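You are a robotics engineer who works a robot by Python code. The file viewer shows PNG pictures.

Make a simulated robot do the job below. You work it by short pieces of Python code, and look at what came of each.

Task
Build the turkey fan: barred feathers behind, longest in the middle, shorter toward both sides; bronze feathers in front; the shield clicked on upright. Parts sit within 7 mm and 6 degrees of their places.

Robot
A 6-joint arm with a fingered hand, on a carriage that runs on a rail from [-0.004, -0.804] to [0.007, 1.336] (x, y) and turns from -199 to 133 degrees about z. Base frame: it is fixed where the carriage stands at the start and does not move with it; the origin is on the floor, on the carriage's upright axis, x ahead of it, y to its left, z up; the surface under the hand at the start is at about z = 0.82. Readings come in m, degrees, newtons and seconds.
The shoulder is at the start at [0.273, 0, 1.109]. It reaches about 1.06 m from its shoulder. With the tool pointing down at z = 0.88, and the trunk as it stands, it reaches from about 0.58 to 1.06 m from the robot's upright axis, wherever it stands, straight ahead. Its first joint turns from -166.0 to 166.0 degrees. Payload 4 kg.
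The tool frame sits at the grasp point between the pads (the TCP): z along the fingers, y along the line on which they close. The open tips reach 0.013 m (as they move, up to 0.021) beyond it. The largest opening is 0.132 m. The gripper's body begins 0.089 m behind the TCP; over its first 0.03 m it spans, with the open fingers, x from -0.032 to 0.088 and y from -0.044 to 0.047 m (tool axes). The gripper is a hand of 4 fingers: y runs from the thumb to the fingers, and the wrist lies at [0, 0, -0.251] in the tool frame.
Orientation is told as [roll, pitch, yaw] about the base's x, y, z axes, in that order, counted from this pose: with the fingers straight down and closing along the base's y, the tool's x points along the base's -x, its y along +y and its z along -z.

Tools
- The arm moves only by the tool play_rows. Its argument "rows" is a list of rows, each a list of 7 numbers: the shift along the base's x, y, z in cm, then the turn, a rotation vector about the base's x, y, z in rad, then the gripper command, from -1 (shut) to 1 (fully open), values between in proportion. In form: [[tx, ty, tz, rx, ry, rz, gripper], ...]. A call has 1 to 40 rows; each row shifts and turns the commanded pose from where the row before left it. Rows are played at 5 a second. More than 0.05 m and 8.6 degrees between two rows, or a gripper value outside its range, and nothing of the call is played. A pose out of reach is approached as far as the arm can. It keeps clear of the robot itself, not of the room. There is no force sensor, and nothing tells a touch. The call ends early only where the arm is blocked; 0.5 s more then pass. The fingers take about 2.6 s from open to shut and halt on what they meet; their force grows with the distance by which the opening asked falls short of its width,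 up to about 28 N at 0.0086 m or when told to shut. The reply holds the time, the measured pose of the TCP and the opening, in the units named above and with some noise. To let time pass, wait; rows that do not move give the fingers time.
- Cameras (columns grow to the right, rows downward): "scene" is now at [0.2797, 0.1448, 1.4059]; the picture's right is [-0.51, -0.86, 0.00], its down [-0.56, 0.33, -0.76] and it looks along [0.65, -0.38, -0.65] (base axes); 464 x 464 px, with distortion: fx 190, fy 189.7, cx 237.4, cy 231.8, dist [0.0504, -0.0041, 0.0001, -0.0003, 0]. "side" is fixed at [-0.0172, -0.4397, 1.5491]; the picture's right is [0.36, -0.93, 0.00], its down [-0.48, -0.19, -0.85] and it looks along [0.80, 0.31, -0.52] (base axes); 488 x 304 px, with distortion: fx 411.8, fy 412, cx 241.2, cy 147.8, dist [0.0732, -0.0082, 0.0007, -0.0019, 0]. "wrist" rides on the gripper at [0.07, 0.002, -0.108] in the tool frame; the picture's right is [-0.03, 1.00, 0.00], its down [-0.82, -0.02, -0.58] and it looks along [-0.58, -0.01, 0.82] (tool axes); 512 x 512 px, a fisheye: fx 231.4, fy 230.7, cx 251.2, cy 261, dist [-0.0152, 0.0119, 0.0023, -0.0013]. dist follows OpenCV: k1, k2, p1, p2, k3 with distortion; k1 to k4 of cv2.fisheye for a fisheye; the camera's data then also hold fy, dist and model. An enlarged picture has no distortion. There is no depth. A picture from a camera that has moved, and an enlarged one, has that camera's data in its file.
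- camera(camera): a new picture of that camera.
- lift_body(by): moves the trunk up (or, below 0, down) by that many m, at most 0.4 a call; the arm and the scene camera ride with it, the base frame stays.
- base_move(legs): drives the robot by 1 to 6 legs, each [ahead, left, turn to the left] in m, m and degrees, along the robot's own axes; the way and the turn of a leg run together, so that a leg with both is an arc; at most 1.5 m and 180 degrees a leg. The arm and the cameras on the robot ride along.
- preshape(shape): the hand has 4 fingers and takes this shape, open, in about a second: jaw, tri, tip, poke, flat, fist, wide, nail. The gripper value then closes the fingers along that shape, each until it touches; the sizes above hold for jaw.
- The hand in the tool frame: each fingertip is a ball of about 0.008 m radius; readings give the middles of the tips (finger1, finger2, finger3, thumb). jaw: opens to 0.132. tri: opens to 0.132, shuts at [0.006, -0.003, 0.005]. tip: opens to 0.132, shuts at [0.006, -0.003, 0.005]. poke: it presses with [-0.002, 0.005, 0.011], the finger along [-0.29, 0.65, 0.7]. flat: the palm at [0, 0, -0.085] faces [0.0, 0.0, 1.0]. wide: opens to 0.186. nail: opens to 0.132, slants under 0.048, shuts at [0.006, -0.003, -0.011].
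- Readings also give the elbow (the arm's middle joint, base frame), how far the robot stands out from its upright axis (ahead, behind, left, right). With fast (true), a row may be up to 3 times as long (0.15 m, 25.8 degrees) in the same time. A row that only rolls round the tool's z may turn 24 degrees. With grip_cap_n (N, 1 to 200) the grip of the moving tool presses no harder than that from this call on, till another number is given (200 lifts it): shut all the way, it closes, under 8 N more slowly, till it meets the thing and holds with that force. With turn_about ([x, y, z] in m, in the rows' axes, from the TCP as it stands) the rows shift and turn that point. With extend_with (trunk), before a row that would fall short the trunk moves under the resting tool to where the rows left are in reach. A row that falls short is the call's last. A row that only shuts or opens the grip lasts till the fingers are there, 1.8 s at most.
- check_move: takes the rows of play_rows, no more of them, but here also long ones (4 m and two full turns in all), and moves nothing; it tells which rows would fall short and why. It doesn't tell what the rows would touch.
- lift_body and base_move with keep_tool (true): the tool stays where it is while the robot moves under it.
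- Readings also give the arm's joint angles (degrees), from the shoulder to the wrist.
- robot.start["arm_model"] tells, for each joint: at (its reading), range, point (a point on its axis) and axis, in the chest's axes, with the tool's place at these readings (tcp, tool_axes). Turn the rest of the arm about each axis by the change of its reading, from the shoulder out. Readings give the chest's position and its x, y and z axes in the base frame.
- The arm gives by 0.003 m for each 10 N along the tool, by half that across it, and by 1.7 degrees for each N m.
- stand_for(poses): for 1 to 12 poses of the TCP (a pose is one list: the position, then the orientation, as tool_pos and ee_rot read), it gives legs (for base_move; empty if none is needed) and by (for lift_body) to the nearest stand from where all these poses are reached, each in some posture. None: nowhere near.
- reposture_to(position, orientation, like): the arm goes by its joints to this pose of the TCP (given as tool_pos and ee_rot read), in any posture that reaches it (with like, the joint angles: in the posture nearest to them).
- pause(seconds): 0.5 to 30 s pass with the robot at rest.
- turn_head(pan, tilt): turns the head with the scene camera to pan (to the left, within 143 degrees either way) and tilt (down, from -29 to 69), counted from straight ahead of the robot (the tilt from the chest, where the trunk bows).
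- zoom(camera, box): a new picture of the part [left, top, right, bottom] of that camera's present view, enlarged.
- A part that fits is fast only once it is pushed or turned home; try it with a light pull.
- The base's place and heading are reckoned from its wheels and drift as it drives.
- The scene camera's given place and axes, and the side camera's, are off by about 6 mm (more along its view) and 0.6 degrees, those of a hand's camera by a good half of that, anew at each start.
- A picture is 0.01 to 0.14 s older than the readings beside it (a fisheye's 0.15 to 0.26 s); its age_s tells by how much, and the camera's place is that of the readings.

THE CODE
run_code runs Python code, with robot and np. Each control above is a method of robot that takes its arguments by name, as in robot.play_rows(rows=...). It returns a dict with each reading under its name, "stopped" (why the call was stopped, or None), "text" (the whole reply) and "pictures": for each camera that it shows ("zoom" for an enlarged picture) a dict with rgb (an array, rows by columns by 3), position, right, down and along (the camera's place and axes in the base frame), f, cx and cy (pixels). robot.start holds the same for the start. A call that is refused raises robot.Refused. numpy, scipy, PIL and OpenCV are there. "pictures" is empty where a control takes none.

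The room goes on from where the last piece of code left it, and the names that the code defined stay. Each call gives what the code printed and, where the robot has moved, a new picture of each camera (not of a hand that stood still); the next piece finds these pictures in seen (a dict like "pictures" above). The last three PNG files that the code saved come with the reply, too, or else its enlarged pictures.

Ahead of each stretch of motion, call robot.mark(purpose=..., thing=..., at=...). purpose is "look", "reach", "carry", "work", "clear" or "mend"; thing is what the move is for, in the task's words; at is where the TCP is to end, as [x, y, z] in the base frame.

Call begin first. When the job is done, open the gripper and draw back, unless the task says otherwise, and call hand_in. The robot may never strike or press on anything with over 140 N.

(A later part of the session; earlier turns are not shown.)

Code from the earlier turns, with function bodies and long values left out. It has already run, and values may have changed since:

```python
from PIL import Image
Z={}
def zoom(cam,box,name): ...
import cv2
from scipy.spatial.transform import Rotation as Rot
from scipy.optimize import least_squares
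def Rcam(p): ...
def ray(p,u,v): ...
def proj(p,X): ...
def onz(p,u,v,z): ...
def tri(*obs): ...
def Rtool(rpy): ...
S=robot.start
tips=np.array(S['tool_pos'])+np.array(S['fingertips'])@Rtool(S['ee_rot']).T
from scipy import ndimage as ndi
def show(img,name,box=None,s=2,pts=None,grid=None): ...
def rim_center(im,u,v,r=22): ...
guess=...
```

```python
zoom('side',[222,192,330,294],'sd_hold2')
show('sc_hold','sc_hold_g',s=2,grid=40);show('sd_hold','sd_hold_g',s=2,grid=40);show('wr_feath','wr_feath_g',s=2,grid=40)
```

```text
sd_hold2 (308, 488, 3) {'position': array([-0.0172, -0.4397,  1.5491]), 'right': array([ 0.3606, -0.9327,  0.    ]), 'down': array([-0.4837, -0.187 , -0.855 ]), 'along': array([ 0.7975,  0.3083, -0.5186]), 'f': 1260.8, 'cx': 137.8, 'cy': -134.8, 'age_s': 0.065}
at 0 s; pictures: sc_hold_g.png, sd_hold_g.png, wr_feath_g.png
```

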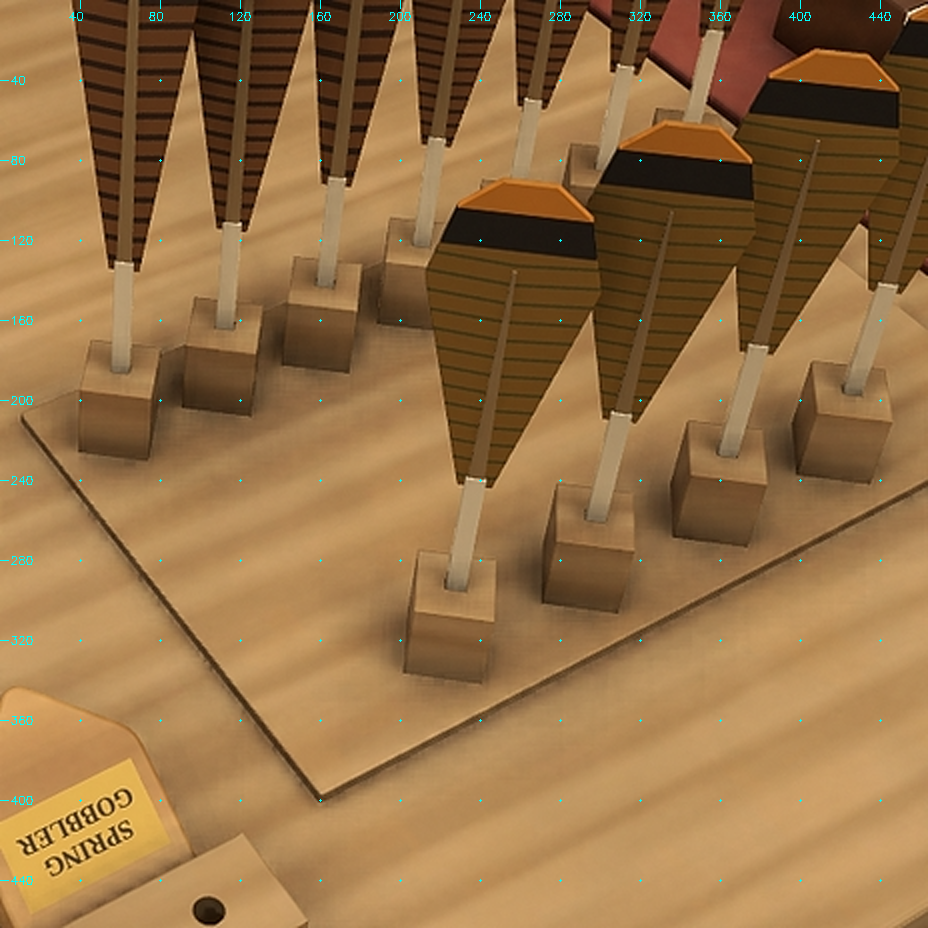

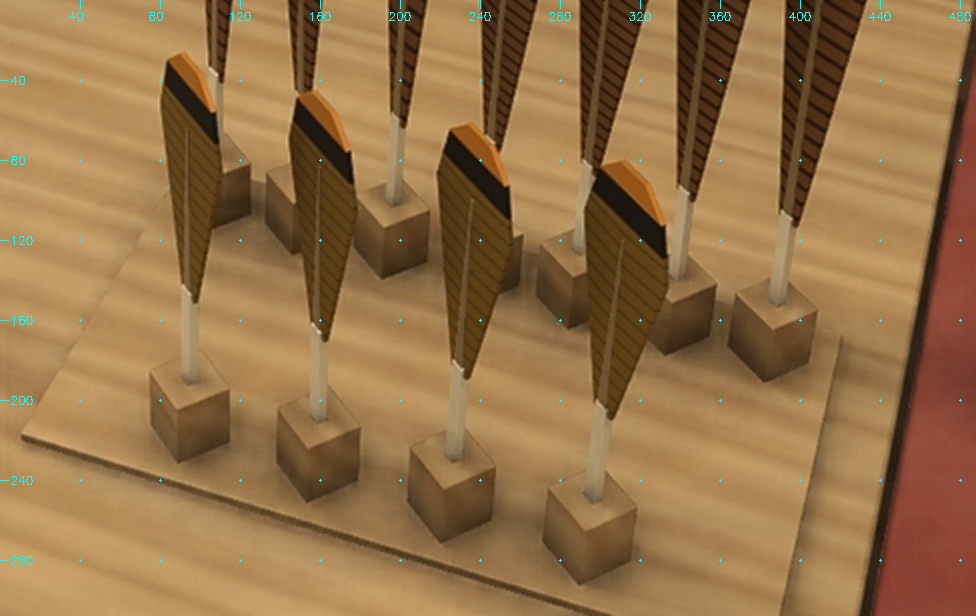

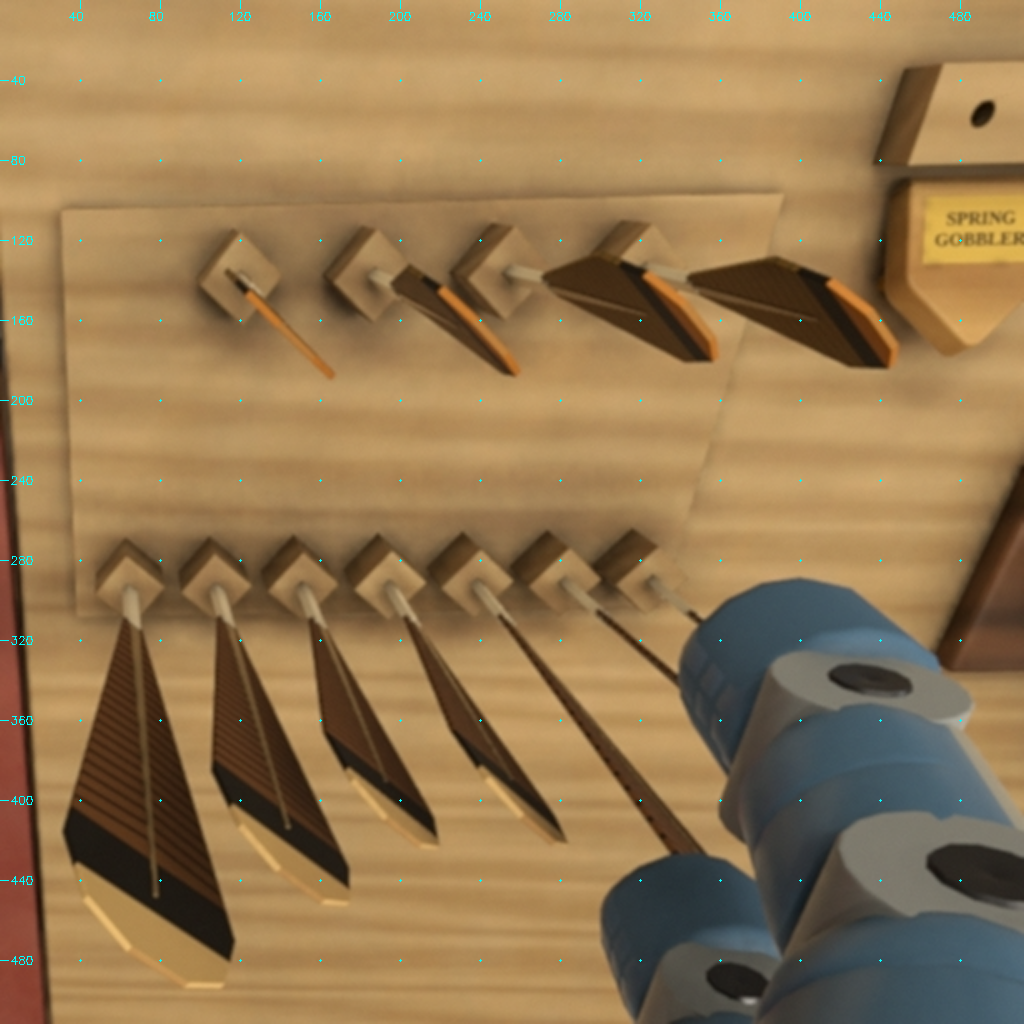

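```python
OBS=[]
def add(n,k,u,v,s=0.7,disp=1):
    OBS.append((n,k,(u+.5)/disp-.5,(v+.5)/disp-.5,s))
for n,g in guess.items():
    for k,(u,v) in g.items():
        c=rim_center(Z[n]['rgb'],u,v,r=20 if n!='wr_base' else 15); add(n,k,*c,s=0.4)
D={'sc_tops':dict(R0=(150,354),R1=(258,434),R2=(391,180),R3=(456,452),R4=(551,421),R5=(662,309),R6=(777,185),Q1=(618,828),Q2=(748,765),Q3=(869,713),
      tL0=(60,321),tR0=(245,337),tL2=(293,156),tR2=(496,171),tL5=(596,272),tR5=(742,283),tL6=(699,155),tR6=(866,167)),
'sd_topsL':dict(R0=(293.5,215),R1=(409,355),R2=(585,155),R3=(705.5,512),R4=(851.5,542),tL0=(250,152),tR0=(343,231),tL2=(528,95),tR2=(651,185)),
'sd_topsR':dict(R3=(151.5,377),R4=(341,418),R5=(533.5,326),R6=(763,221),tL5=(467,226),tR5=(620,337),tL6=(679,126),tR6=(866,250)),
'wr_feath':dict(R6=(156,897),R5=(289,829),R4=(386,780),trayFL=(783,193)),
'sc_hold':dict(Q0=(514.5,270),Q1=(672,211),Q2=(818,141),trayFL=(322,794)),
'sd_hold':dict(Q0=(187,130),Q1=(320,165),Q2=(472,199),Q3=(623,238),trayFL=(23,435)),
'sc_base2':dict(ringL=(413,553.5),ringR=(560,492.5),bFL=(179,809),bFR=(862,510)),
'sd_base2':dict(ringL=(347,475),ringR=(485,510),bFL=(124,605)),
'wr_base':dict(bFR=(173,510),bFL=(536,502),holeL=(154,136),holeR=(65.5,138))}
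for n,g in D.items():
    for k,(u,v) in g.items(): add(n,k,u,v,0.7,2)
for k,a,b,c in [('holeL',(185,285),(197.5,178),(308.5,191.5)),('holeR',(258,246),(263,198.5),(211,194.5)),
 ('lab1',(116,192),(238,99),(266,348)),('lab2',(207,147),(320,123),(149,350)),('lab3',(232,199),(302,173),(152,281)),('lab4',(141,249),(219,148),(271,278)),
 ('kFL',(158,341),(142,189),(390,136)),('kFR',(323,252),(290,235),(170,141)),('kFRb',(319,283),(292,270),(129,146)),('kBL',(120,279),(176,145),(345,241)),('kBR',(279,196),(320,187),(132,247))]:
    add('sc_shield',k,*a,s=1);add('sd_shield',k,*b,s=1);add('wr_shield2',k,*c,s=1)
FIX={'f1':tips[0],'f2':tips[1],'f3':tips[2],'f4':tips[3]}
for k,a in zip(FIX,[(122,402),(69,384),(234,345),(291,360)]): add('sc_hand',k,*a,s=3)
add('sd_hand','f1',122,240,3);add('sd_hand','f4',354,279,3)
def camof(n): return {'sc':'scene','sd':'side','wr':'wrist'}[n[:2]]
CORR={'scene':np.zeros(6),'side':np.zeros(6),'wrist':np.zeros(6)}
def corr(p,c):
    q=dict(p);R=Rcam(p);u,_,vt=np.linalg.svd(R);R=u@vt
    q['position']=np.array(p['position'])+R@c[:3]; R=R@Rot.from_rotvec(c[3:]).as_matrix()
    q['right'],q['down'],q['along']=R.T;return q
def C(n):
    p=corr(Z[n],CORR[camof(n)])
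    return corr(p,POSE[GRP[n]]) if n in GRP and GRP[n] in POSE else p
GRP={};POSE={}
PTS={}
def BA(verbose=True):
    ids=sorted({o[1] for o in OBS if o[1] not in FIX and sum(1 for q in OBS if q[1]==o[1])>1})
    obs=[o for o in OBS if o[1] in ids or o[1] in FIX]
    for k in ids:
        if k not in PTS: PTS[k]=tri(*[(C(n),u,v) for n,kk,u,v,s in obs if kk==k])[0]
    cams=['scene','side','wrist']; gs=sorted(set(GRP[o[0]] for o in obs if o[0] in GRP))
    x0=np.concatenate([CORR[c] for c in cams]+[POSE.get(g,np.zeros(6)) for g in gs]+[PTS[k] for k in ids])
    off=18+6*len(gs)
    byn={}
    for i,o in enumerate(obs): byn.setdefault(o[0],[]).append(i)
    uv=np.array([[o[2],o[3]] for o in obs]);sg=np.array([o[4] for o in obs])
    pri=np.concatenate([[.004,.004,.007]+[np.radians(.5)]*3]*2+[[.002,.002,.004]+[np.radians(.3)]*3]+[[.0003]*3+[np.radians(.04)]*3]*len(gs))
    def res(x):
        P=dict(zip(ids,x[off:].reshape(-1,3)));P.update(FIX);r=np.zeros((len(obs),2))
        for n,ii in byn.items():
            j=cams.index(camof(n));p=corr(Z[n],x[6*j:6*j+6])
            if n in GRP: j=gs.index(GRP[n]);p=corr(p,x[18+6*j:24+6*j])
            r[ii]=proj(p,[P[obs[i][1]] for i in ii])-uv[ii]
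        return np.concatenate([(r/sg[:,None]).ravel(),x[:off]/pri])
    s=least_squares(res,x0,loss='soft_l1',f_scale=2,x_scale=0.001)
    for j,c in enumerate(cams): CORR[c]=s.x[6*j:6*j+6]
    for j,g in enumerate(gs): POSE[g]=s.x[18+6*j:24+6*j]
    PTS.update(dict(zip(ids,s.x[off:].reshape(-1,3))))
    r=res(s.x)[:2*len(obs)].reshape(-1,2)
    cov=np.linalg.inv(s.jac.T@s.jac);sd=np.sqrt(np.diag(cov))
    if verbose:
        print('rms',np.sqrt((r**2).mean()))
        for j,c in enumerate(cams): print(c,CORR[c][:3]*1000,np.degrees(CORR[c][3:]),'sd',sd[6*j:6*j+3]*1000)
        for g in gs: print(g,POSE[g][:3]*1000,np.degrees(POSE[g][3:]))
        for o,e in zip(obs,r):
            if np.abs(e).max()>2.2: print('  out',o[:2],e*o[4])
    return dict(zip(ids,sd[off:].reshape(-1,3)))
sd=BA()
for k in sorted(PTS): print(k,PTS[k],sd[k]*1000)
```

```text
rms 0.3814246962344105
scene [ 0.1291  1.4319 11.2832] [-0.339  -0.6368 -0.0038] sd [2.5078 2.4957 4.0496]
side [ 0.9978  0.0986 -1.4042] [ 0.2402 -0.0463  0.1327] sd [2.341  2.4455 4.527 ]
wrist [-0.2465 -1.8779  2.2389] [ 0.1635 -0.1419  0.0119] sd [1.1459 1.102  1.766 ]
B2 [0.7495 0.1684 0.9717] [2.7361 4.0475 2.6755]
B3 [0.7493 0.1454 0.9748] [2.6363 3.8965 2.5905]
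B4 [0.749  0.1224 0.9719] [2.5791 3.7617 2.5465]
B5 [0.749 0.101 0.963] [2.5392 3.6508 2.5327]
B6 [0.7491 0.0827 0.9488] [2.5207 3.5714 2.5528]
F1 [0.7179 0.1626 0.973 ] [2.6097 3.9671 2.6087]
F2 [0.7174 0.1286 0.9733] [2.5166 3.7577 2.5239]
F3 [0.7174 0.0972 0.9606] [2.4575 3.5948 2.5014]
Q0 [ 0.6034 -0.1899  0.99  ] [1.7747 2.0099 1.9413]
Q1 [ 0.6007 -0.2422  0.9902] [1.6717 1.8131 1.8458]
Q2 [ 0.6028 -0.2984  0.9901] [1.618  1.6605 1.8277]
Q3 [ 0.6029 -0.3526  0.9897] [1.6273 1.5733 1.8631]
R0 [ 0.7335 -0.1526  1.1142] [1.8131 2.0359 1.5271]
R1 [ 0.7277 -0.1896  1.0796] [1.797  1.9248 1.5773]
R2 [ 0.7335 -0.236   1.1485] [1.6559 1.6399 1.286 ]
R3 [ 0.7321 -0.2763  1.0447] [1.7777 1.6711 1.6371]
R4 [ 0.7317 -0.3178  1.0445] [1.7299 1.5648 1.6127]
R5 [ 0.7275 -0.3554  1.0789] [1.6531 1.434  1.443 ]
R6 [ 0.7265 -0.3969  1.1137] [1.6109 1.3541 1.292 ]
bFL [0.7065 0.2344 0.8451] [3.0382 4.6688 3.3605]
bFR [0.706  0.0572 0.8446] [2.6283 3.6051 3.0379]
holeL [ 0.5548 -0.0332  0.8498] [2.3436 3.0034 2.73  ]
holeR [ 0.5546 -0.0687  0.8497] [2.2777 2.8325 2.6907]
kBL [ 0.5703 -0.0118  0.8497] [2.3702 3.1187 2.7662]
kBR [ 0.5704 -0.0904  0.8492] [2.2263 2.7415 2.6876]
kFL [ 0.5395 -0.0116  0.8492] [2.409  3.1055 2.7581]
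kFR [ 0.5387 -0.0907  0.8498] [2.2617 2.7261 2.6668]
kFRb [ 0.5388 -0.0904  0.8261] [2.3167 2.7868 2.8052]
lab1 [ 0.604  -0.0286  0.8553] [2.3066 3.0435 2.7327]
lab2 [ 0.6036 -0.0742  0.8556] [2.22   2.8191 2.679 ]
lab3 [ 0.5818 -0.0744  0.8432] [2.261  2.8398 2.7485]
lab4 [ 0.5818 -0.0283  0.8426] [2.3443 3.0591 2.7901]
ringL [0.7058 0.1636 0.9007] [2.7691 4.1035 2.9495]
ringR [0.7055 0.1278 0.9007] [2.6733 3.8871 2.8657]
tL0 [ 0.7512 -0.1326  1.122 ] [1.8951 2.1421 1.5693]
tL2 [ 0.7528 -0.2139  1.1535] [1.746  1.746  1.3394]
tL5 [ 0.743  -0.3376  1.0901] [1.7231 1.4661 1.4209]
tL6 [ 0.7442 -0.3768  1.1216] [1.6816 1.3773 1.2842]
tR0 [ 0.7161 -0.1737  1.1219] [1.7162 1.9061 1.4456]
tR2 [ 0.7145 -0.2593  1.1531] [1.5615 1.5261 1.2122]
tR5 [ 0.7123 -0.3742  1.0899] [1.6091 1.3865 1.38  ]
tR6 [ 0.7093 -0.4176  1.1216] [1.5614 1.3404 1.245 ]
trayFL [ 0.5794 -0.1262  0.8301] [2.2156 2.6407 2.7852]
at 0 s; pictures: none, as the robot has not moved
```

```python
def onplane(p,u,v,P0,n):
    o,d=ray(p,u,v); return o+d*((P0-o)@n)/(d@n)
def D2(u,v): return (u+.5)/2-.5,(v+.5)/2-.5
for i in (0,2,5,6):
    d=PTS['tL%d'%i]-PTS['tR%d'%i]; print(i,'yaw',np.degrees(np.arctan2(d[1],d[0])),'w',np.linalg.norm(d))
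nv=np.array([-np.sin(np.radians(49.5)),np.cos(np.radians(49.5)),0]);tv=np.array([np.cos(np.radians(49.5)),np.sin(np.radians(49.5)),0])
def vane(n,k,pts):
    for nm,(u,v) in pts.items():
        X=onplane(C(n),*D2(u,v),PTS[k],nv); print(k,nm,X,'t=%.4f'%((X-PTS[k])@tv))
vane('sc_tops','R2',dict(top=(404,79),wL=(279,187),wR=(503,203),base=(320,801)))
vane('sc_tops','R0',dict(top=(156,258),wL=(47,358),wR=(255,375),base=(131,876)))
vane('sc_tops','R6',dict(top=(797,98),wL=(679,190),wR=(868,204),base=(656,669)))
vane('sc_tops','R5',dict(top=(682,225),wL=(574,313),wR=(746,326),base=(576,702)))
vane('sc_tops','R4',dict(top=(561,341),wR=(626,435),base=(495,731)))
vane('sc_tops','R3',dict(top=(472,372),wR=(533,466),base=(408,766)))
vane('sc_tops','R1',dict(top=(267,347),wR=(349,468),base=(227,841)))
vane('sc_hold','Q0',dict(top=(529,183),wL=(426,270),wR=(600,292),bL=(458,483),bR=(494,487),qL=(466,480),qR=(486,481),qbL=(446,588),qbR=(467,590)))
vane('sc_hold','R0',dict(bL=(109,268),bR=(139,271),qL=(114,263),qR=(133,264),qbL=(112,372),qbR=(130,373)))
AM=S['arm_model']
JI=[0,1,3,4,5,6]
def fk(q,chest=np.array([0.2724,0.0001,1.1096]),head=0.,full=False):
    R=np.eye(3);t=np.zeros(3);pts=[]
    for j,a in zip(JI,q):
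        ax=np.array(AM['axis'][j],float);ax/=np.linalg.norm(ax);p=np.array(AM['point'][j])
        pts.append(R@p+t)
        Rj=Rot.from_rotvec(ax*np.radians(a-AM['at'][j])).as_matrix()
        t=R@(p-Rj@p)+t;R=R@Rj
    H=Rot.from_euler('z',head,degrees=True).as_matrix()
    P=chest+H@(R@np.array(AM['tcp'])+t);RR=H@R@np.array(AM['tool_axes']).T
    return (P,RR,[chest+H@p for p in pts]) if full else (P,RR)
LO=np.array([AM['range'][j][0] for j in JI]);HI=np.array([AM['range'][j][1] for j in JI])
def ik(P,R,q0,chest=np.array([0.2724,0.0001,1.1096]),head=0.):
    def r(q):
        p,RR=fk(q,chest,head);return np.concatenate([(p-P)*3,Rot.from_matrix(RR@R.T).as_rotvec()])
    s=least_squares(r,q0,method='lm');return s.x,np.linalg.norm(s.fun)
q0=np.array([AM['at'][j] for j in JI])
print(fk(q0,full=True))
```

```text
0 yaw 49.56434837990271 w 0.054042895325325156
2 yaw 49.84163864160641 w 0.05942825555604494
5 yaw 50.00026837241357 w 0.047785850320759576
6 yaw 49.390107649532794 w 0.05364458114305197
R2 top [ 0.7332 -0.2364  1.1785] t=-0.0005
R2 wL [ 0.7548 -0.211   1.1439] t=0.0329
R2 wR [ 0.7118 -0.2614  1.1437] t=-0.0334
R2 base [ 0.7339 -0.2356  0.9063] t=0.0006
R0 top [ 0.7329 -0.1533  1.1441] t=-0.0008
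R0 wL [ 0.7533 -0.1294  1.1101] t=0.0306
R0 wR [ 0.7133 -0.1762  1.1102] t=-0.0310
R0 base [ 0.734  -0.152   0.9069] t=0.0008
R6 top [ 0.7266 -0.3968  1.143 ] t=0.0002
R6 wL [ 0.7467 -0.3734  1.1096] t=0.0310
R6 wR [ 0.7067 -0.4202  1.1092] t=-0.0306
R6 base [ 0.7273 -0.396   0.9115] t=0.0012
R5 top [ 0.7269 -0.3561  1.1088] t=-0.0009
R5 wL [ 0.7459 -0.3339  1.0748] t=0.0284
R5 wR [ 0.7089 -0.3772  1.0749] t=-0.0287
R5 base [ 0.728  -0.3549  0.9105] t=0.0007
R4 top [ 0.7327 -0.3165  1.0748] t=0.0016
R4 wR [ 0.715  -0.3372  1.0417] t=-0.0256
R4 base [ 0.7318 -0.3176  0.9083] t=0.0002
R3 top [ 0.7312 -0.2774  1.0748] t=-0.0013
R3 wR [ 0.7153 -0.2961  1.042 ] t=-0.0259
R3 base [ 0.7326 -0.2758  0.9075] t=0.0007
R1 top [ 0.7271 -0.1902  1.1091] t=-0.0008
R1 wR [ 0.709  -0.2115  1.0704] t=-0.0288
R1 base [ 0.728  -0.1892  0.9116] t=0.0004
Q0 top [ 0.6037 -0.1895  1.0207] t=0.0005
Q0 wL [ 0.6183 -0.1725  0.9868] t=0.0229
Q0 wR [ 0.5886 -0.2071  0.9863] t=-0.0227
Q0 bL [ 0.6066 -0.1861  0.906 ] t=0.0049
Q0 bR [ 0.5999 -0.1939  0.9063] t=-0.0053
Q0 qL [ 0.6052 -0.1877  0.9077] t=0.0028
Q0 qR [ 0.6016 -0.192   0.9084] t=-0.0028
Q0 qbL [ 0.6053 -0.1876  0.8593] t=0.0030
Q0 qbR [ 0.6012 -0.1924  0.8597] t=-0.0033
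R0 bL [ 0.7371 -0.1483  0.9044] t=0.0056
R0 bR [ 0.7308 -0.1557  0.9046] t=-0.0041
R0 qL [ 0.7361 -0.1495  0.9068] t=0.0041
R0 qR [ 0.7321 -0.1542  0.9074] t=-0.0021
R0 qbL [ 0.7359 -0.1498  0.8574] t=0.0037
R0 qbR [ 0.732  -0.1544  0.858 ] t=-0.0023
(array([ 0.628 , -0.4062,  1.2362]), array([[-1.    ,  0.    ,  0.    ],
       [ 0.    ,  1.    , -0.0001],
       [ 0.    , -0.0001, -1.    ]]), [array([0.2724, 0.0001, 0.9471]), array([0.2724, 0.0001, 1.1096]), array([ 0.3792, -0.1219,  1.5034]), array([ 0.4614, -0.2159,  1.5253]), array([ 0.628 , -0.4062,  1.4875]), array([ 0.628 , -0.4062,  1.4175])])
at 0 s; pictures: none, as the robot has not moved
```

```python
def rz(a): return Rot.from_euler('z',a,degrees=True).as_matrix()
def rx(a): return Rot.from_euler('x',a,degrees=True).as_matrix()
def ry(a): return Rot.from_euler('y',a,degrees=True).as_matrix()
R0t=np.diag([-1.,1,-1])
TOP={'R0':1.1437,'R1':1.109,'R2':1.1785,'R3':1.0748,'R4':1.0748,'R5':1.109,'R6':1.1435}
CEN=np.array([0.7492,0.1454,0.8858]);RAD=0.089
TH={'B0':45,'B1':30,'B2':15,'B3':0,'B4':-15,'B5':-30,'B6':-45,'F0':33,'F1':11,'F2':-11,'F3':-33}
def ax(th): return np.array([0,np.sin(np.radians(th)),np.cos(np.radians(th))])
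for f,s,beta in [('R2','B3',0),('R0','B2',0),('R1','B1',0),('R3','B6',25),('R6','B4',0),('R5','B5',0),('R4','B0',0),('R4','B0',-15)]:
    P=np.array([*PTS[f][:2],TOP[f]-0.03]);R=rz(-40)@rx(-beta)@rz(-90)@R0t
    q,e=ik(P,R,np.array([27,17,80,0,80,10.]))
    L=TOP[f]-0.03-0.833
    out=[]
    for d in (0.012,-0.026):
        P2=CEN+ax(TH[s])*(RAD+L+d);R2=rx(-TH[s]-beta)@rz(-90)@R0t
        q2,e2=ik(P2,R2,np.array([-17,17,80,0,80,10.]));out.append(q2.round(0))
    print(f,s,q.round(0),*out,P2)
for uv in [(125,128),(300,167),(487,204)]: print('wall foot',onz(corr(S['pictures']['side'],CORR['side']),*uv,0.826))
for uv in [(70,254),(235,204)]: print('wall foot',onz(corr(S['pictures']['scene'],CORR['scene']),*uv,0.826))
for uv in [(50,455),(300,297)]: print('table front',onz(corr(S['pictures']['scene'],CORR['scene']),*uv,0.826))
```

```text
R2 B3 [27. 16. 96.  0. 68. 13.] [-17.  11.  79.   0.  89.  17.] [-17.  11.  85.   0.  84.  17.] [0.7492 0.1454 1.2643]
R0 B2 [ 18.  13. 106.   0.  61.  22.] [-33.  21.  74. -13.  93.  33.] [-32.  21.  80. -13.  87.  34.] [0.7492 0.2344 1.2178]
R1 B1 [ 23.  16. 107.   0.  56.  17.] [-43.  35.  66. -22. 100.  43.] [-42.  33.  73. -22.  94.  44.] [0.7492 0.2999 1.1534]
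R3 B6 [ 20.  28.  98. -26.  65.  33.] [ 19.  17. 104.  21.  67. -28.] [ 16.  18. 108.  22.  62. -27.] [ 0.7492 -0.0489  1.0801]
R6 B4 [41. 29. 83.  0. 69. -1.] [ 2.  8. 92. 15. 81. -5.] [ 1.  9. 97. 16. 75. -5.] [0.7492 0.0565 1.2176]
R5 B5 [38. 27. 91.  0. 62.  2.] [ 18.  14.  99.  29.  79. -27.] [ 16.  14. 103.  30.  74. -27.] [ 0.7492 -0.0091  1.1534]
R4 B0 [35. 26. 97.  0. 56.  5.] [-49.  50.  56. -29. 108.  48.] [-47.  48.  65. -29. 102.  50.] [0.7492 0.3397 1.0801]
R4 B0 [ 41.  27.  98.  18.  57. -12.] [-46.  42.  65. -20.  95.  48.] [-44.  40.  73. -21.  89.  49.] [0.7492 0.3397 1.0801]
wall foot [1.0849 0.4456 0.826 ]
wall foot [ 1.0616 -0.2218  0.826 ]
wall foot [ 1.0674 -0.7389  0.826 ]
wall foot [1.078  0.4528 0.826 ]
wall foot [ 1.0683 -0.2904  0.826 ]
table front [0.4801 0.4421 0.826 ]
table front [ 0.4746 -0.1983  0.826 ]
at 0 s; pictures: none, as the robot has not moved
```

```python
from scipy.spatial.transform import Slerp
CMD={'P':np.array([0.6280,-0.4064,1.2363]),'R':R0t.copy(),'g':1.0}
LAST=dict(S)
def gv(w): return float(np.clip(2*w/0.132-1,-1,1))
def rvec(Ra,Rb): return Rot.from_matrix(Rb@Ra.T).as_rotvec()
def plan(vias,step=0.04,rstep=7.,blend=0.05,nmin=2):
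    """vias: list of (P,R). Smooth path from the commanded pose, corners rounded, eased at both ends."""
    W=[(CMD['P'],CMD['R'])]+[(np.array(p,float),r) for p,r in vias]
    def lerp(a,b,t): return a[0]+(b[0]-a[0])*t,Rot.from_rotvec(rvec(a[1],b[1])*t).as_matrix()@a[1]
    bl=blend if np.ndim(blend) else [blend]*len(W)
    D=[W[0]];cur=W[0]
    for i in range(1,len(W)):
        if i<len(W)-1 and bl[i-1]>0:
            la=np.linalg.norm(W[i][0]-W[i-1][0])+1e-9;lb=np.linalg.norm(W[i+1][0]-W[i][0])+1e-9
            a=lerp(W[i],W[i-1],min(.5,bl[i-1]/la));b=lerp(W[i],W[i+1],min(.5,bl[i-1]/lb))
            D+=[lerp(cur,a,t) for t in np.linspace(0,1,30)[1:]]
            D+=[lerp(lerp(a,W[i],t),lerp(W[i],b,t),t) for t in np.linspace(0,1,30)[1:]];cur=b
        else:
            D+=[lerp(cur,W[i],t) for t in np.linspace(0,1,30)[1:]];cur=W[i]
    ds=np.array([max(np.linalg.norm(b[0]-a[0])/step,np.degrees(np.linalg.norm(rvec(a[1],b[1])))/rstep)+1e-9 for a,b in zip(D[:-1],D[1:])])
    s=np.concatenate([[0],np.cumsum(ds)]);n=max(nmin,int(np.ceil(s[-1]+ (2.0 if s[-1]>3 else 0.5))))
    w=np.minimum(1,np.minimum(np.arange(1,n+1),np.arange(n,0,-1))/3.);t=np.cumsum(w)/w.sum()*s[-1]
    out=[]
    for x in t:
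        j=min(len(ds)-1,np.searchsorted(s,x,side='right')-1);out.append(lerp(D[j],D[j+1],min(1,(x-s[j])/ds[j])))
    out[-1]=W[-1];return out
def torows(path,g):
    gs=g if np.ndim(g) else [g]*len(path)
    P,R=CMD['P'],CMD['R'];rows=[]
    for (p,r),gg in zip(path,gs):
        rows.append([*((p-P)*100).tolist(),*rvec(R,r).tolist(),float(gg)]);P,R=p,r
    return rows
def report(r):
    global LAST
    LAST=r
    e=np.array(r['tool_pos'])-CMD['P'];er=np.degrees(rvec(CMD['R'],Rtool(r['ee_rot'])))
    print('t=%.1f'%r['time'],'stop',r['stopped'],'pos',r['tool_pos'],'err mm',(e*1000).round(1),'rot err',er.round(2),'w',r['width'],'q',r['joint angles'])
def play(path,g=None,**kw):
    if g is None: g=CMD['g']
    rows=torows(path,g)
    for i in range(0,len(rows),40):
        r=robot.play_rows(rows=rows[i:i+40],**kw)
        j=min(len(rows),i+40)-1
        CMD['P'],CMD['R']=path[j][0].copy(),path[j][1].copy();CMD['g']=rows[j][6]
        report(r)
        if r['stopped']: print(r['text']);break
    return r
def go(vias,g=None,step=0.04,rstep=7.,blend=0.05,nmin=2,**kw): return play(plan(vias,step,rstep,blend,nmin),g,**kw)
def hold(n,g=None,**kw): return play([(CMD['P'],CMD['R'])]*n,g,**kw)
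def check(path):
    r=robot.check_move(rows=torows(path,CMD['g']));print(r['text'][:600]);return r
YAWV=49.7
Rpick=rz(YAWV-90)@rz(-90)@R0t
Pg=np.array([PTS['R2'][0]+0.0008,PTS['R2'][1]-0.0007,TOP['R2']-0.031])
path=plan([(Pg+[0,0,0.062],Rpick)])
print(len(path));check(path)
robot.mark(purpose='reach',thing='longest barred feather',at=Pg.tolist())
r=play(path,gv(0.026))
print(r['text'])
```

```text
21
every row is in reach
fingertips at the last pose, as now bent (base frame): [[0.803, -0.271, 1.204], [0.78, -0.299, 1.204], [0.667, -0.203, 1.204], [0.69, -0.175, 1.204]]
t=4.5 stop None pos [0.7346, -0.2372, 1.2092] err mm [ 0.3 -0.5 -0.3] rot err [ 0.05  0.22 -0.1 ] w 0.0249 q [27.2, 14.6, 0.0, 88.9, 0.0, 76.6, 13.2]
time: 4.5
tool_pos: [0.7346, -0.2372, 1.2092]
ee_rot: [-0.2, -0.1, -130.4]
width: 0.0249
shape: jaw
fingertips: [[0.0185, 0.0207, 0.0046], [-0.0186, 0.0213, 0.0047], [-0.0181, -0.0208, 0.0049], [0.0175, -0.0212, 0.0056]]
joint angles: [27.2, 14.6, 0.0, 88.9, 0.0, 76.6, 13.2]
elbow: [0.4051, -0.0705, 1.5101]
joints allow a turn about the tool's z of: [160.0, -180.0]
trunk travel left (down, up): [-0.425, 0.203]
robot x, y, heading: [0.0001, -0.0016, 0.1]
stands out: [0.807, 0.3, 1.567, 1.035]
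chest position: [0.2724, 0.0001, 1.1096]
chest axes: [[1.0, 0.0, 0.0], [0.0, 1.0, 0.0], [0.0, 0.0, 1.0]]
head pan, tilt: [-30.5, 40.6]
at 5 s; pictures: scene, wrist, side
```

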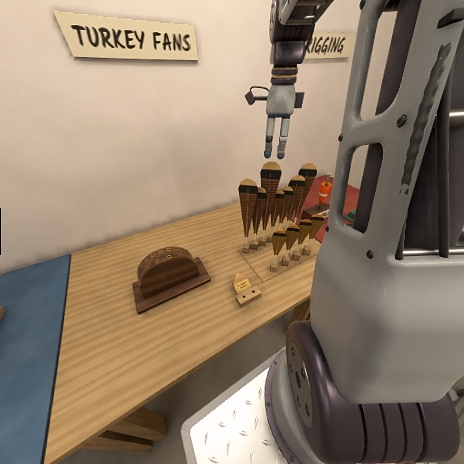

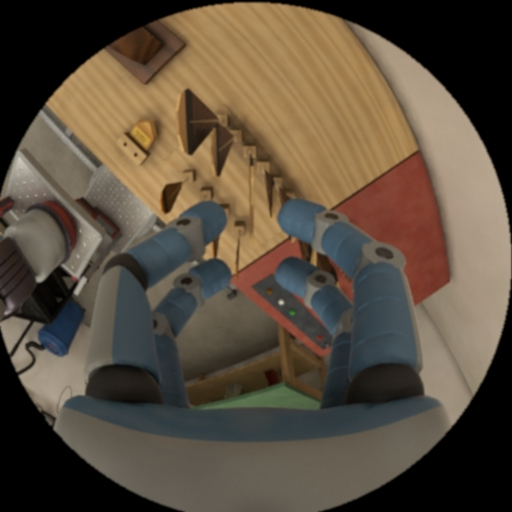

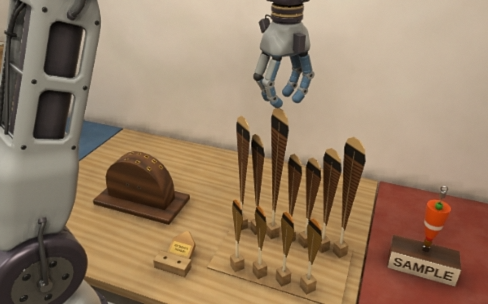

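```python
zoom('side',[235,20,335,135],'sd_hand1')
zoom('scene',[235,95,320,180],'sc_hand1')
zoom('wrist',[165,80,335,290],'wr1_mid')
tips1=np.array(LAST['tool_pos'])+np.array(LAST['fingertips'])@Rtool(LAST['ee_rot']).T
show('sd_hand1','sd_hand1',s=2,pts=proj(C('sd_hand1'),tips1));show('sc_hand1','sc_hand1',s=2,pts=proj(C('sc_hand1'),tips1))
show('wr1_mid','wr1_mid',s=2,pts=proj(C('wr1_mid'),list(tips1)+[PTS[k] for k in PTS if k[0] in 'RQt']))
```

```text
sd_hand1 (308, 488, 3) {'position': array([-0.0172, -0.4397,  1.5491]), 'right': array([ 0.3606, -0.9327,  0.    ]), 'down': array([-0.4837, -0.187 , -0.855 ]), 'along': array([ 0.7975,  0.3083, -0.5186]), 'f': 1111.9, 'cx': 126.0, 'cy': 342.5, 'age_s': 0.101}
sc_hand1 (464, 464, 3) {'position': array([0.2797, 0.1448, 1.4059]), 'right': array([-0.5071, -0.8619,  0.    ]), 'down': array([-0.5611,  0.3301, -0.7591]), 'along': array([ 0.6543, -0.3849, -0.651 ]), 'f': 1048.9, 'cx': 13.2, 'cy': 742.8, 'age_s': 0.029}
wr1_mid (512, 512, 3) {'position': array([ 0.781 , -0.1849,  1.3158]), 'right': array([ 0.7457, -0.6663, -0.0034]), 'down': array([-0.5425, -0.6102,  0.5774]), 'along': array([-0.3868, -0.4288, -0.8164]), 'f': 423.7, 'cx': 259.3, 'cy': 455.4, 'age_s': 0.222}
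at 5 s; pictures: sd_hand1.png, sc_hand1.png, wr1_mid.png
```

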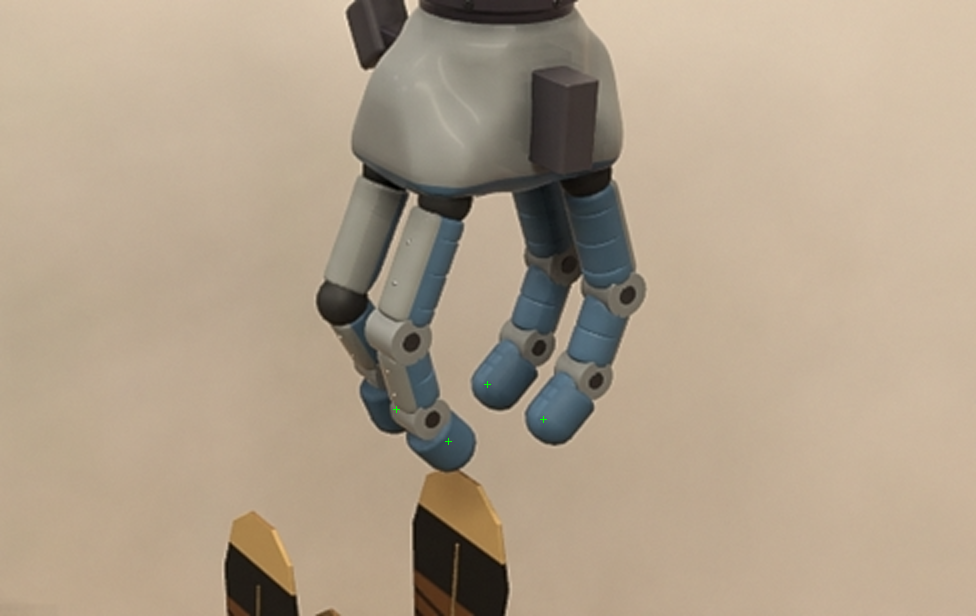

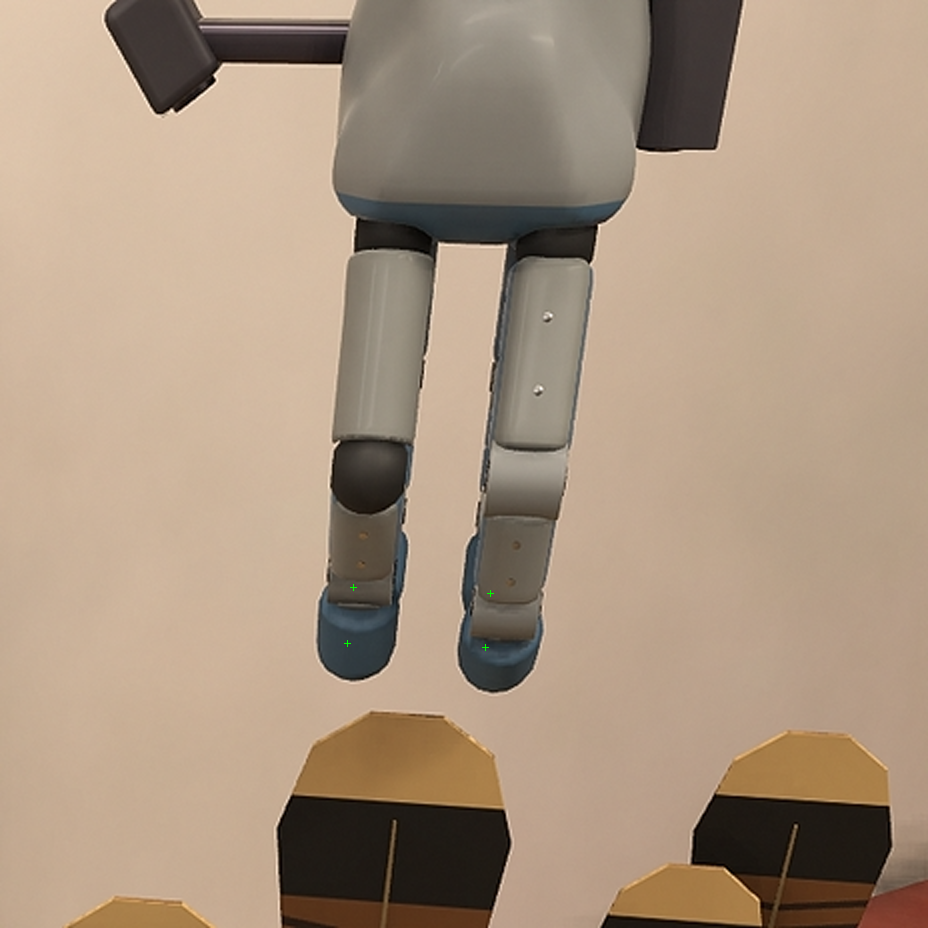

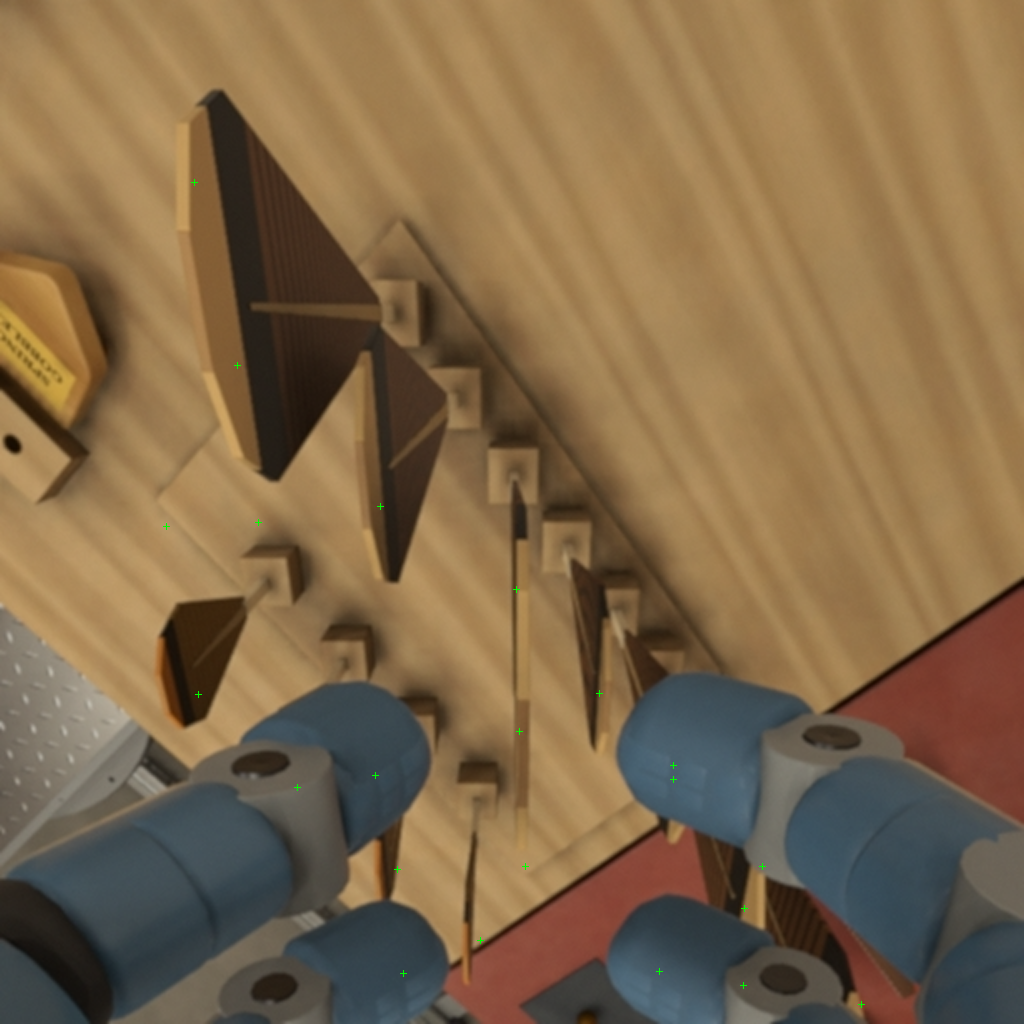

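```python
zoom('wrist',[110,110,170,175],'wr1_shield')
zoom('wrist',[100,15,195,95],'wr1_base')
show('wr1_shield','wr1_shield',s=2,pts=proj(C('wr1_shield'),[PTS[k] for k in PTS]))
show('wr1_base','wr1_base',s=2,pts=proj(C('wr1_base'),[PTS[k] for k in PTS]))
```

```text
wr1_shield (512, 512, 3) {'position': array([ 0.781 , -0.1849,  1.3158]), 'right': array([ 0.7457, -0.6663, -0.0034]), 'down': array([-0.5425, -0.6102,  0.5774]), 'along': array([-0.3868, -0.4288, -0.8164]), 'f': 1008.0, 'cx': 882.2, 'cy': 926.0, 'age_s': 0.222}
wr1_base (512, 512, 3) {'position': array([ 0.781 , -0.1849,  1.3158]), 'right': array([ 0.7457, -0.6663, -0.0034]), 'down': array([-0.5425, -0.6102,  0.5774]), 'along': array([-0.3868, -0.4288, -0.8164]), 'f': 278.5, 'cx': 597.0, 'cy': 597.0, 'age_s': 0.222}
at 5 s; pictures: wr1_shield.png, wr1_base.png
```

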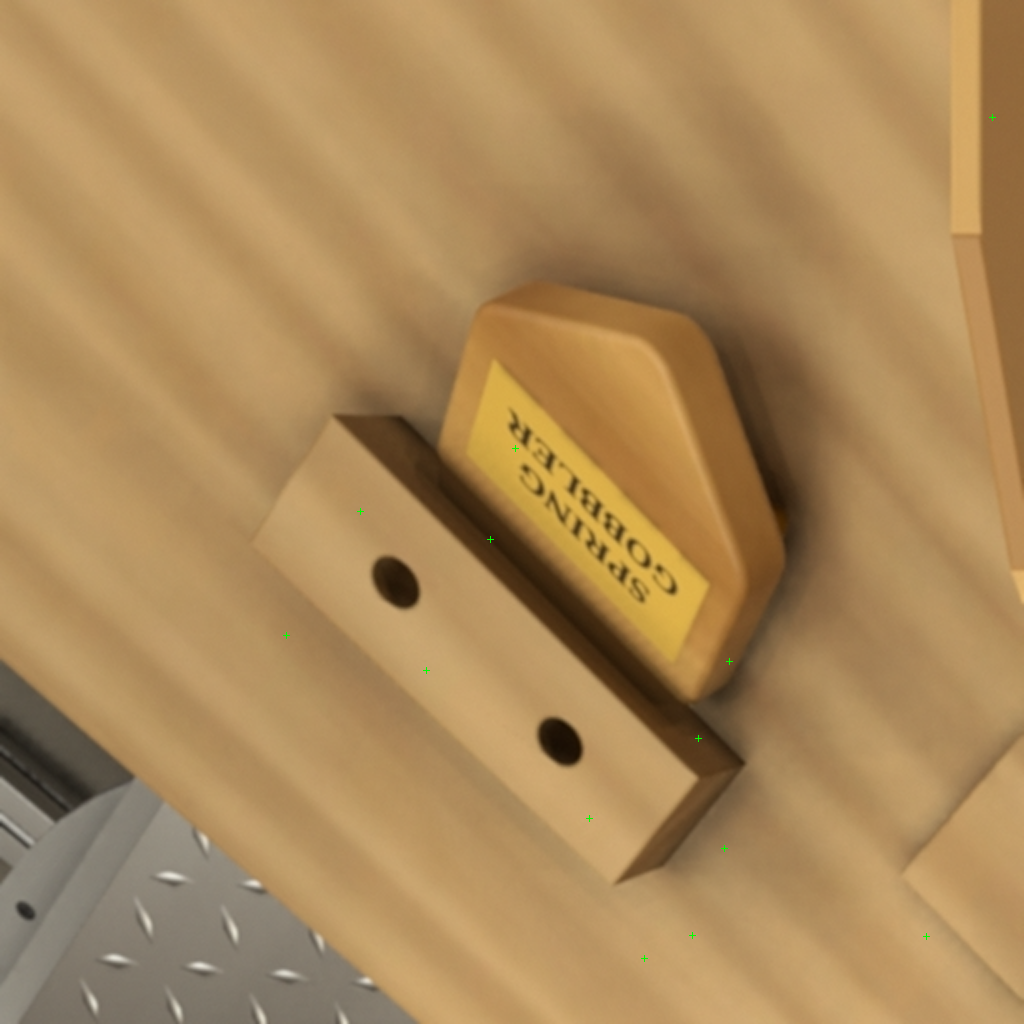

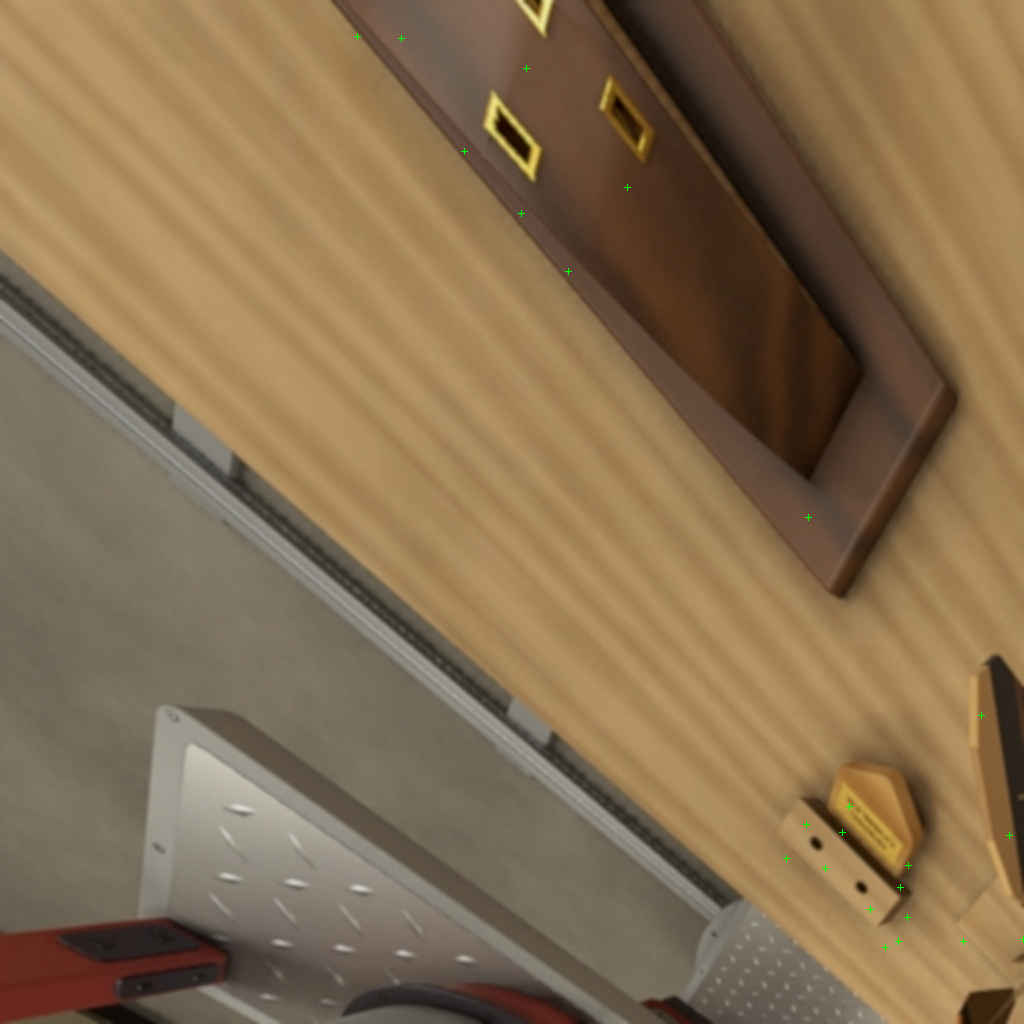

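```python
D={'wr1_shield':dict(holeL=(396,582),holeR=(560,741.5),lab1=(494,359),lab2=(710,584),lab3=(676,661),lab4=(466,452),kBL=(333,414),kBR=(699,777),kFR=(614,885),kFL=(251,543),trayFL=(902,873)),
'wr1_base':dict(bFR=(811,479))}
for n,g in D.items():
    for k,(u,v) in g.items(): add(n,k,u,v,1.0,2)
add('wr1_base','F3',512.5,136,1.2,2);add('wr1_base','B6',626.5,119,1.2,2)
# back-face rachis ends as own points tied to the front ones by the vane thickness
add('wr1_mid','R0b',251,306,.7,2);add('wr1_mid','R1b',390,467,.7,2);add('wr1_mid','Q0b',194,666,.7,2)
for i in range(4): FIX['g%d'%i]=tips1[i]
for i in range(4): print(i,proj(C('sd_hand1'),tips1[i])*2,proj(C('sc_hand1'),tips1[i])*2,proj(C('wr1_mid'),tips1[i])*2)
for n in Z:
    if n.startswith('wr_'): GRP[n]='w0'
    if n.startswith('wr1_'): GRP[n]='w1'
sd=BA()
for k in sorted(PTS): print(k,PTS[k],sd[k]*1000)
for i in range(4):
    r=robot.camera(camera='wrist');p=r['pictures']['wrist']
    print({k:r[k] for k in r if k in('tool_pos','ee_rot','time')},p['position'],p['right'],p['along'])
```

```text
0 [[486.0211 383.8893]] [[352.9639 586.1591]] [[672.2168 764.0188]]
1 [[542.1802 418.1256]] [[489.147 592.701]] [[658.1221 970.8476]]
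2 [[447.1659 440.4284]] [[484.3836 646.3566]] [[402.5603 972.5186]]
3 [[395.4467 408.0214]] [[346.0534 642.1468]] [[374.1342 774.1829]]
rms 0.7913846531979246
scene [-12.3288   7.4747  -2.8109] [-0.4977 -0.5225 -0.2142] sd [3.2756 2.5416 3.9434]
side [ -2.1322  -5.5871 -18.7705] [-0.19   -0.181   0.1785] sd [2.6262 2.3183 5.1533]
wrist [-0.3765  4.6084  4.8546] [ 0.7581  0.1261 -0.255 ] sd [0.9152 1.1928 1.6604]
w0 [-0.0574 -0.2594  0.0897] [ 0.0154 -0.0766  0.1266]
w1 [ 0.0485  0.3563 -0.0667] [-0.0069  0.0827 -0.1629]
  out ('sc_hand', 'f1') [11.5421 -1.0246]
  out ('sc_hand', 'f2') [11.6243 -1.7837]
  out ('sc_hand', 'f3') [6.6642 1.2811]
  out ('wr1_base', 'bFR') [-3.7053  1.0102]
  out ('wr1_base', 'F3') [-3.63    0.4686]
  out ('wr1_base', 'B6') [-4.74   -1.3941]
B2 [0.7558 0.1869 0.9607] [2.0626 3.7904 2.5667]
B3 [0.7556 0.1632 0.964 ] [1.9608 3.6202 2.519 ]
B4 [0.7554 0.1394 0.961 ] [1.8795 3.4551 2.5216]
B5 [0.7553 0.1174 0.9518] [1.8036 3.3062 2.56  ]
B6 [0.7553 0.0984 0.9372] [1.7333 3.1889 2.6356]
F1 [0.7232 0.1809 0.9623] [1.9574 3.7263 2.4959]
F2 [0.7228 0.1458 0.9626] [1.8371 3.4795 2.4737]
F3 [0.7228 0.1134 0.9495] [1.717  3.2638 2.5256]
Q0 [ 0.6056 -0.1829  0.9809] [1.1274 1.3515 2.1454]
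Q1 [ 0.603  -0.2368  0.9813] [0.9973 1.0639 2.0805]
Q2 [ 0.6051 -0.2948  0.9814] [0.9284 0.8431 2.0681]
Q3 [ 0.6054 -0.3507  0.981 ] [0.9771 0.7712 2.0939]
R0 [ 0.7407 -0.1442  1.1082] [1.4181 1.5633 1.6159]
R1 [ 0.7344 -0.1823  1.0727] [1.2794 1.3264 1.7632]
R2 [ 0.7409 -0.2302  1.1438] [1.3478 1.0797 1.3947]
R3 [ 0.7388 -0.2719  1.0369] [1.1238 0.8212 1.9277]
R4 [ 0.7387 -0.3146  1.0366] [1.0214 0.6517 1.9099]
R5 [ 0.7347 -0.3535  1.0722] [1.1065 0.6056 1.7181]
R6 [ 0.7338 -0.3962  1.1083] [1.1913 0.696  1.5355]
bFL [0.7099 0.2544 0.8311] [2.2214 4.3554 3.3307]
bFR [0.7105 0.072  0.83  ] [1.6462 3.0657 3.3007]
holeL [ 0.5545 -0.0211  0.8365] [1.6201 2.4068 2.9562]
holeR [ 0.5543 -0.0579  0.8367] [1.537  2.1652 2.9361]
kBL [0.5707 0.0011 0.8361] [1.6149 2.5517 2.989 ]
kBR [ 0.5705 -0.0805  0.8364] [1.416  2.0136 2.9531]
kFL [0.5387 0.0013 0.8361] [1.7479 2.5629 2.9572]
kFR [ 0.5381 -0.0804  0.8367] [1.5675 2.0395 2.9155]
kFRb [ 0.5379 -0.0804  0.8124] [1.5973 2.0651 3.0805]
lab1 [ 0.6051 -0.0169  0.8421] [1.4392 2.4089 2.9701]
lab2 [ 0.6046 -0.064   0.8426] [1.3199 2.1002 2.9481]
lab3 [ 0.5823 -0.0638  0.8297] [1.4084 2.1166 3.0183]
lab4 [ 0.5823 -0.0163  0.829 ] [1.5249 2.433  3.0392]
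ringL [0.7101 0.1818 0.8879] [1.9917 3.7767 2.9661]
ringR [0.7099 0.1449 0.888 ] [1.8699 3.516  2.9407]
tL0 [ 0.759  -0.1235  1.1161] [1.5368 1.7063 1.6212]
tL2 [ 0.7609 -0.2073  1.1488] [1.4696 1.2232 1.418 ]
tL5 [ 0.7503 -0.335   1.0838] [1.2371 0.6654 1.6862]
tL6 [ 0.7517 -0.3754  1.1164] [1.3078 0.699  1.5232]
tR0 [ 0.7229 -0.166   1.1163] [1.3327 1.4207 1.5402]
tR2 [ 0.7214 -0.2542  1.1488] [1.2538 0.947  1.3302]
tR5 [ 0.7186 -0.3728  1.0838] [1.11   0.6468 1.6366]
tR6 [ 0.7157 -0.4174  1.1166] [1.1801 0.7991 1.4693]
trayFL [ 0.5796 -0.1172  0.8168] [1.3188 1.802  3.1011]
{} [ 0.781  -0.1849  1.3158] [ 0.7457 -0.6663 -0.0034] [-0.3868 -0.4288 -0.8164]
{} [ 0.781  -0.1849  1.3158] [ 0.7457 -0.6663 -0.0034] [-0.3868 -0.4288 -0.8164]
{} [ 0.781  -0.1849  1.3158] [ 0.7457 -0.6663 -0.0034] [-0.3868 -0.4288 -0.8164]
{} [ 0.781  -0.1849  1.3158] [ 0.7457 -0.6663 -0.0034] [-0.3868 -0.4288 -0.8164]
at 5 s; pictures: none, as the robot has not moved
```

```python
a=seen['wrist']['rgb'].astype(float); b=LAST['pictures']['wrist']['rgb'].astype(float) if LAST['pictures'] else None
print(LAST['pictures'].keys(), {k:v for k,v in seen['wrist'].items() if k!='rgb'})
r=robot.pause(seconds=0.5); report(r); print(r['ee_rot'],r['fingertips'])
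old=Z['wr1_shield']
p=zoom('wrist',[110,110,170,175],'wr1_shield_b')
print(cv2.phaseCorrelate(old['rgb'].mean(2),p['rgb'].mean(2)))
```

```text
dict_keys([]) {'position': array([ 0.781 , -0.1849,  1.3158]), 'right': array([ 0.7457, -0.6663, -0.0034]), 'down': array([-0.5425, -0.6102,  0.5774]), 'along': array([-0.3868, -0.4288, -0.8164]), 'f': 231.4, 'cx': 251.2, 'cy': 261.0, 'fy': 230.7, 'dist': array([-0.0152,  0.0119,  0.0023, -0.0013]), 'model': 'fisheye', 'age_s': 0.222}
t=5.1 stop None pos [0.7345, -0.2372, 1.2092] err mm [ 0.2 -0.5 -0.3] rot err [0.05 0.22 0.2 ] w 0.0249 q [27.2, 14.6, 0.0, 89.0, 0.0, 76.6, 13.0]
[-0.2, -0.1, -130.1] [[0.0185, 0.0207, 0.0046], [-0.0186, 0.0213, 0.0047], [-0.0181, -0.0208, 0.0049], [0.0175, -0.0212, 0.0056]]
wr1_shield_b (512, 512, 3) {'position': array([ 0.7808, -0.1849,  1.3159]), 'right': array([ 0.7469, -0.6651, -0.0033]), 'down': array([-0.5419, -0.6114,  0.5767]), 'along': array([-0.3855, -0.4289, -0.8169]), 'f': 1008.0, 'cx': 882.2, 'cy': 926.0, 'age_s': 0.234}
((5.269924431331646, 25.06087144712464), 0.3281786113181164)
at 5 s; pictures: scene, wrist, side, wr1_shield_b.png
```

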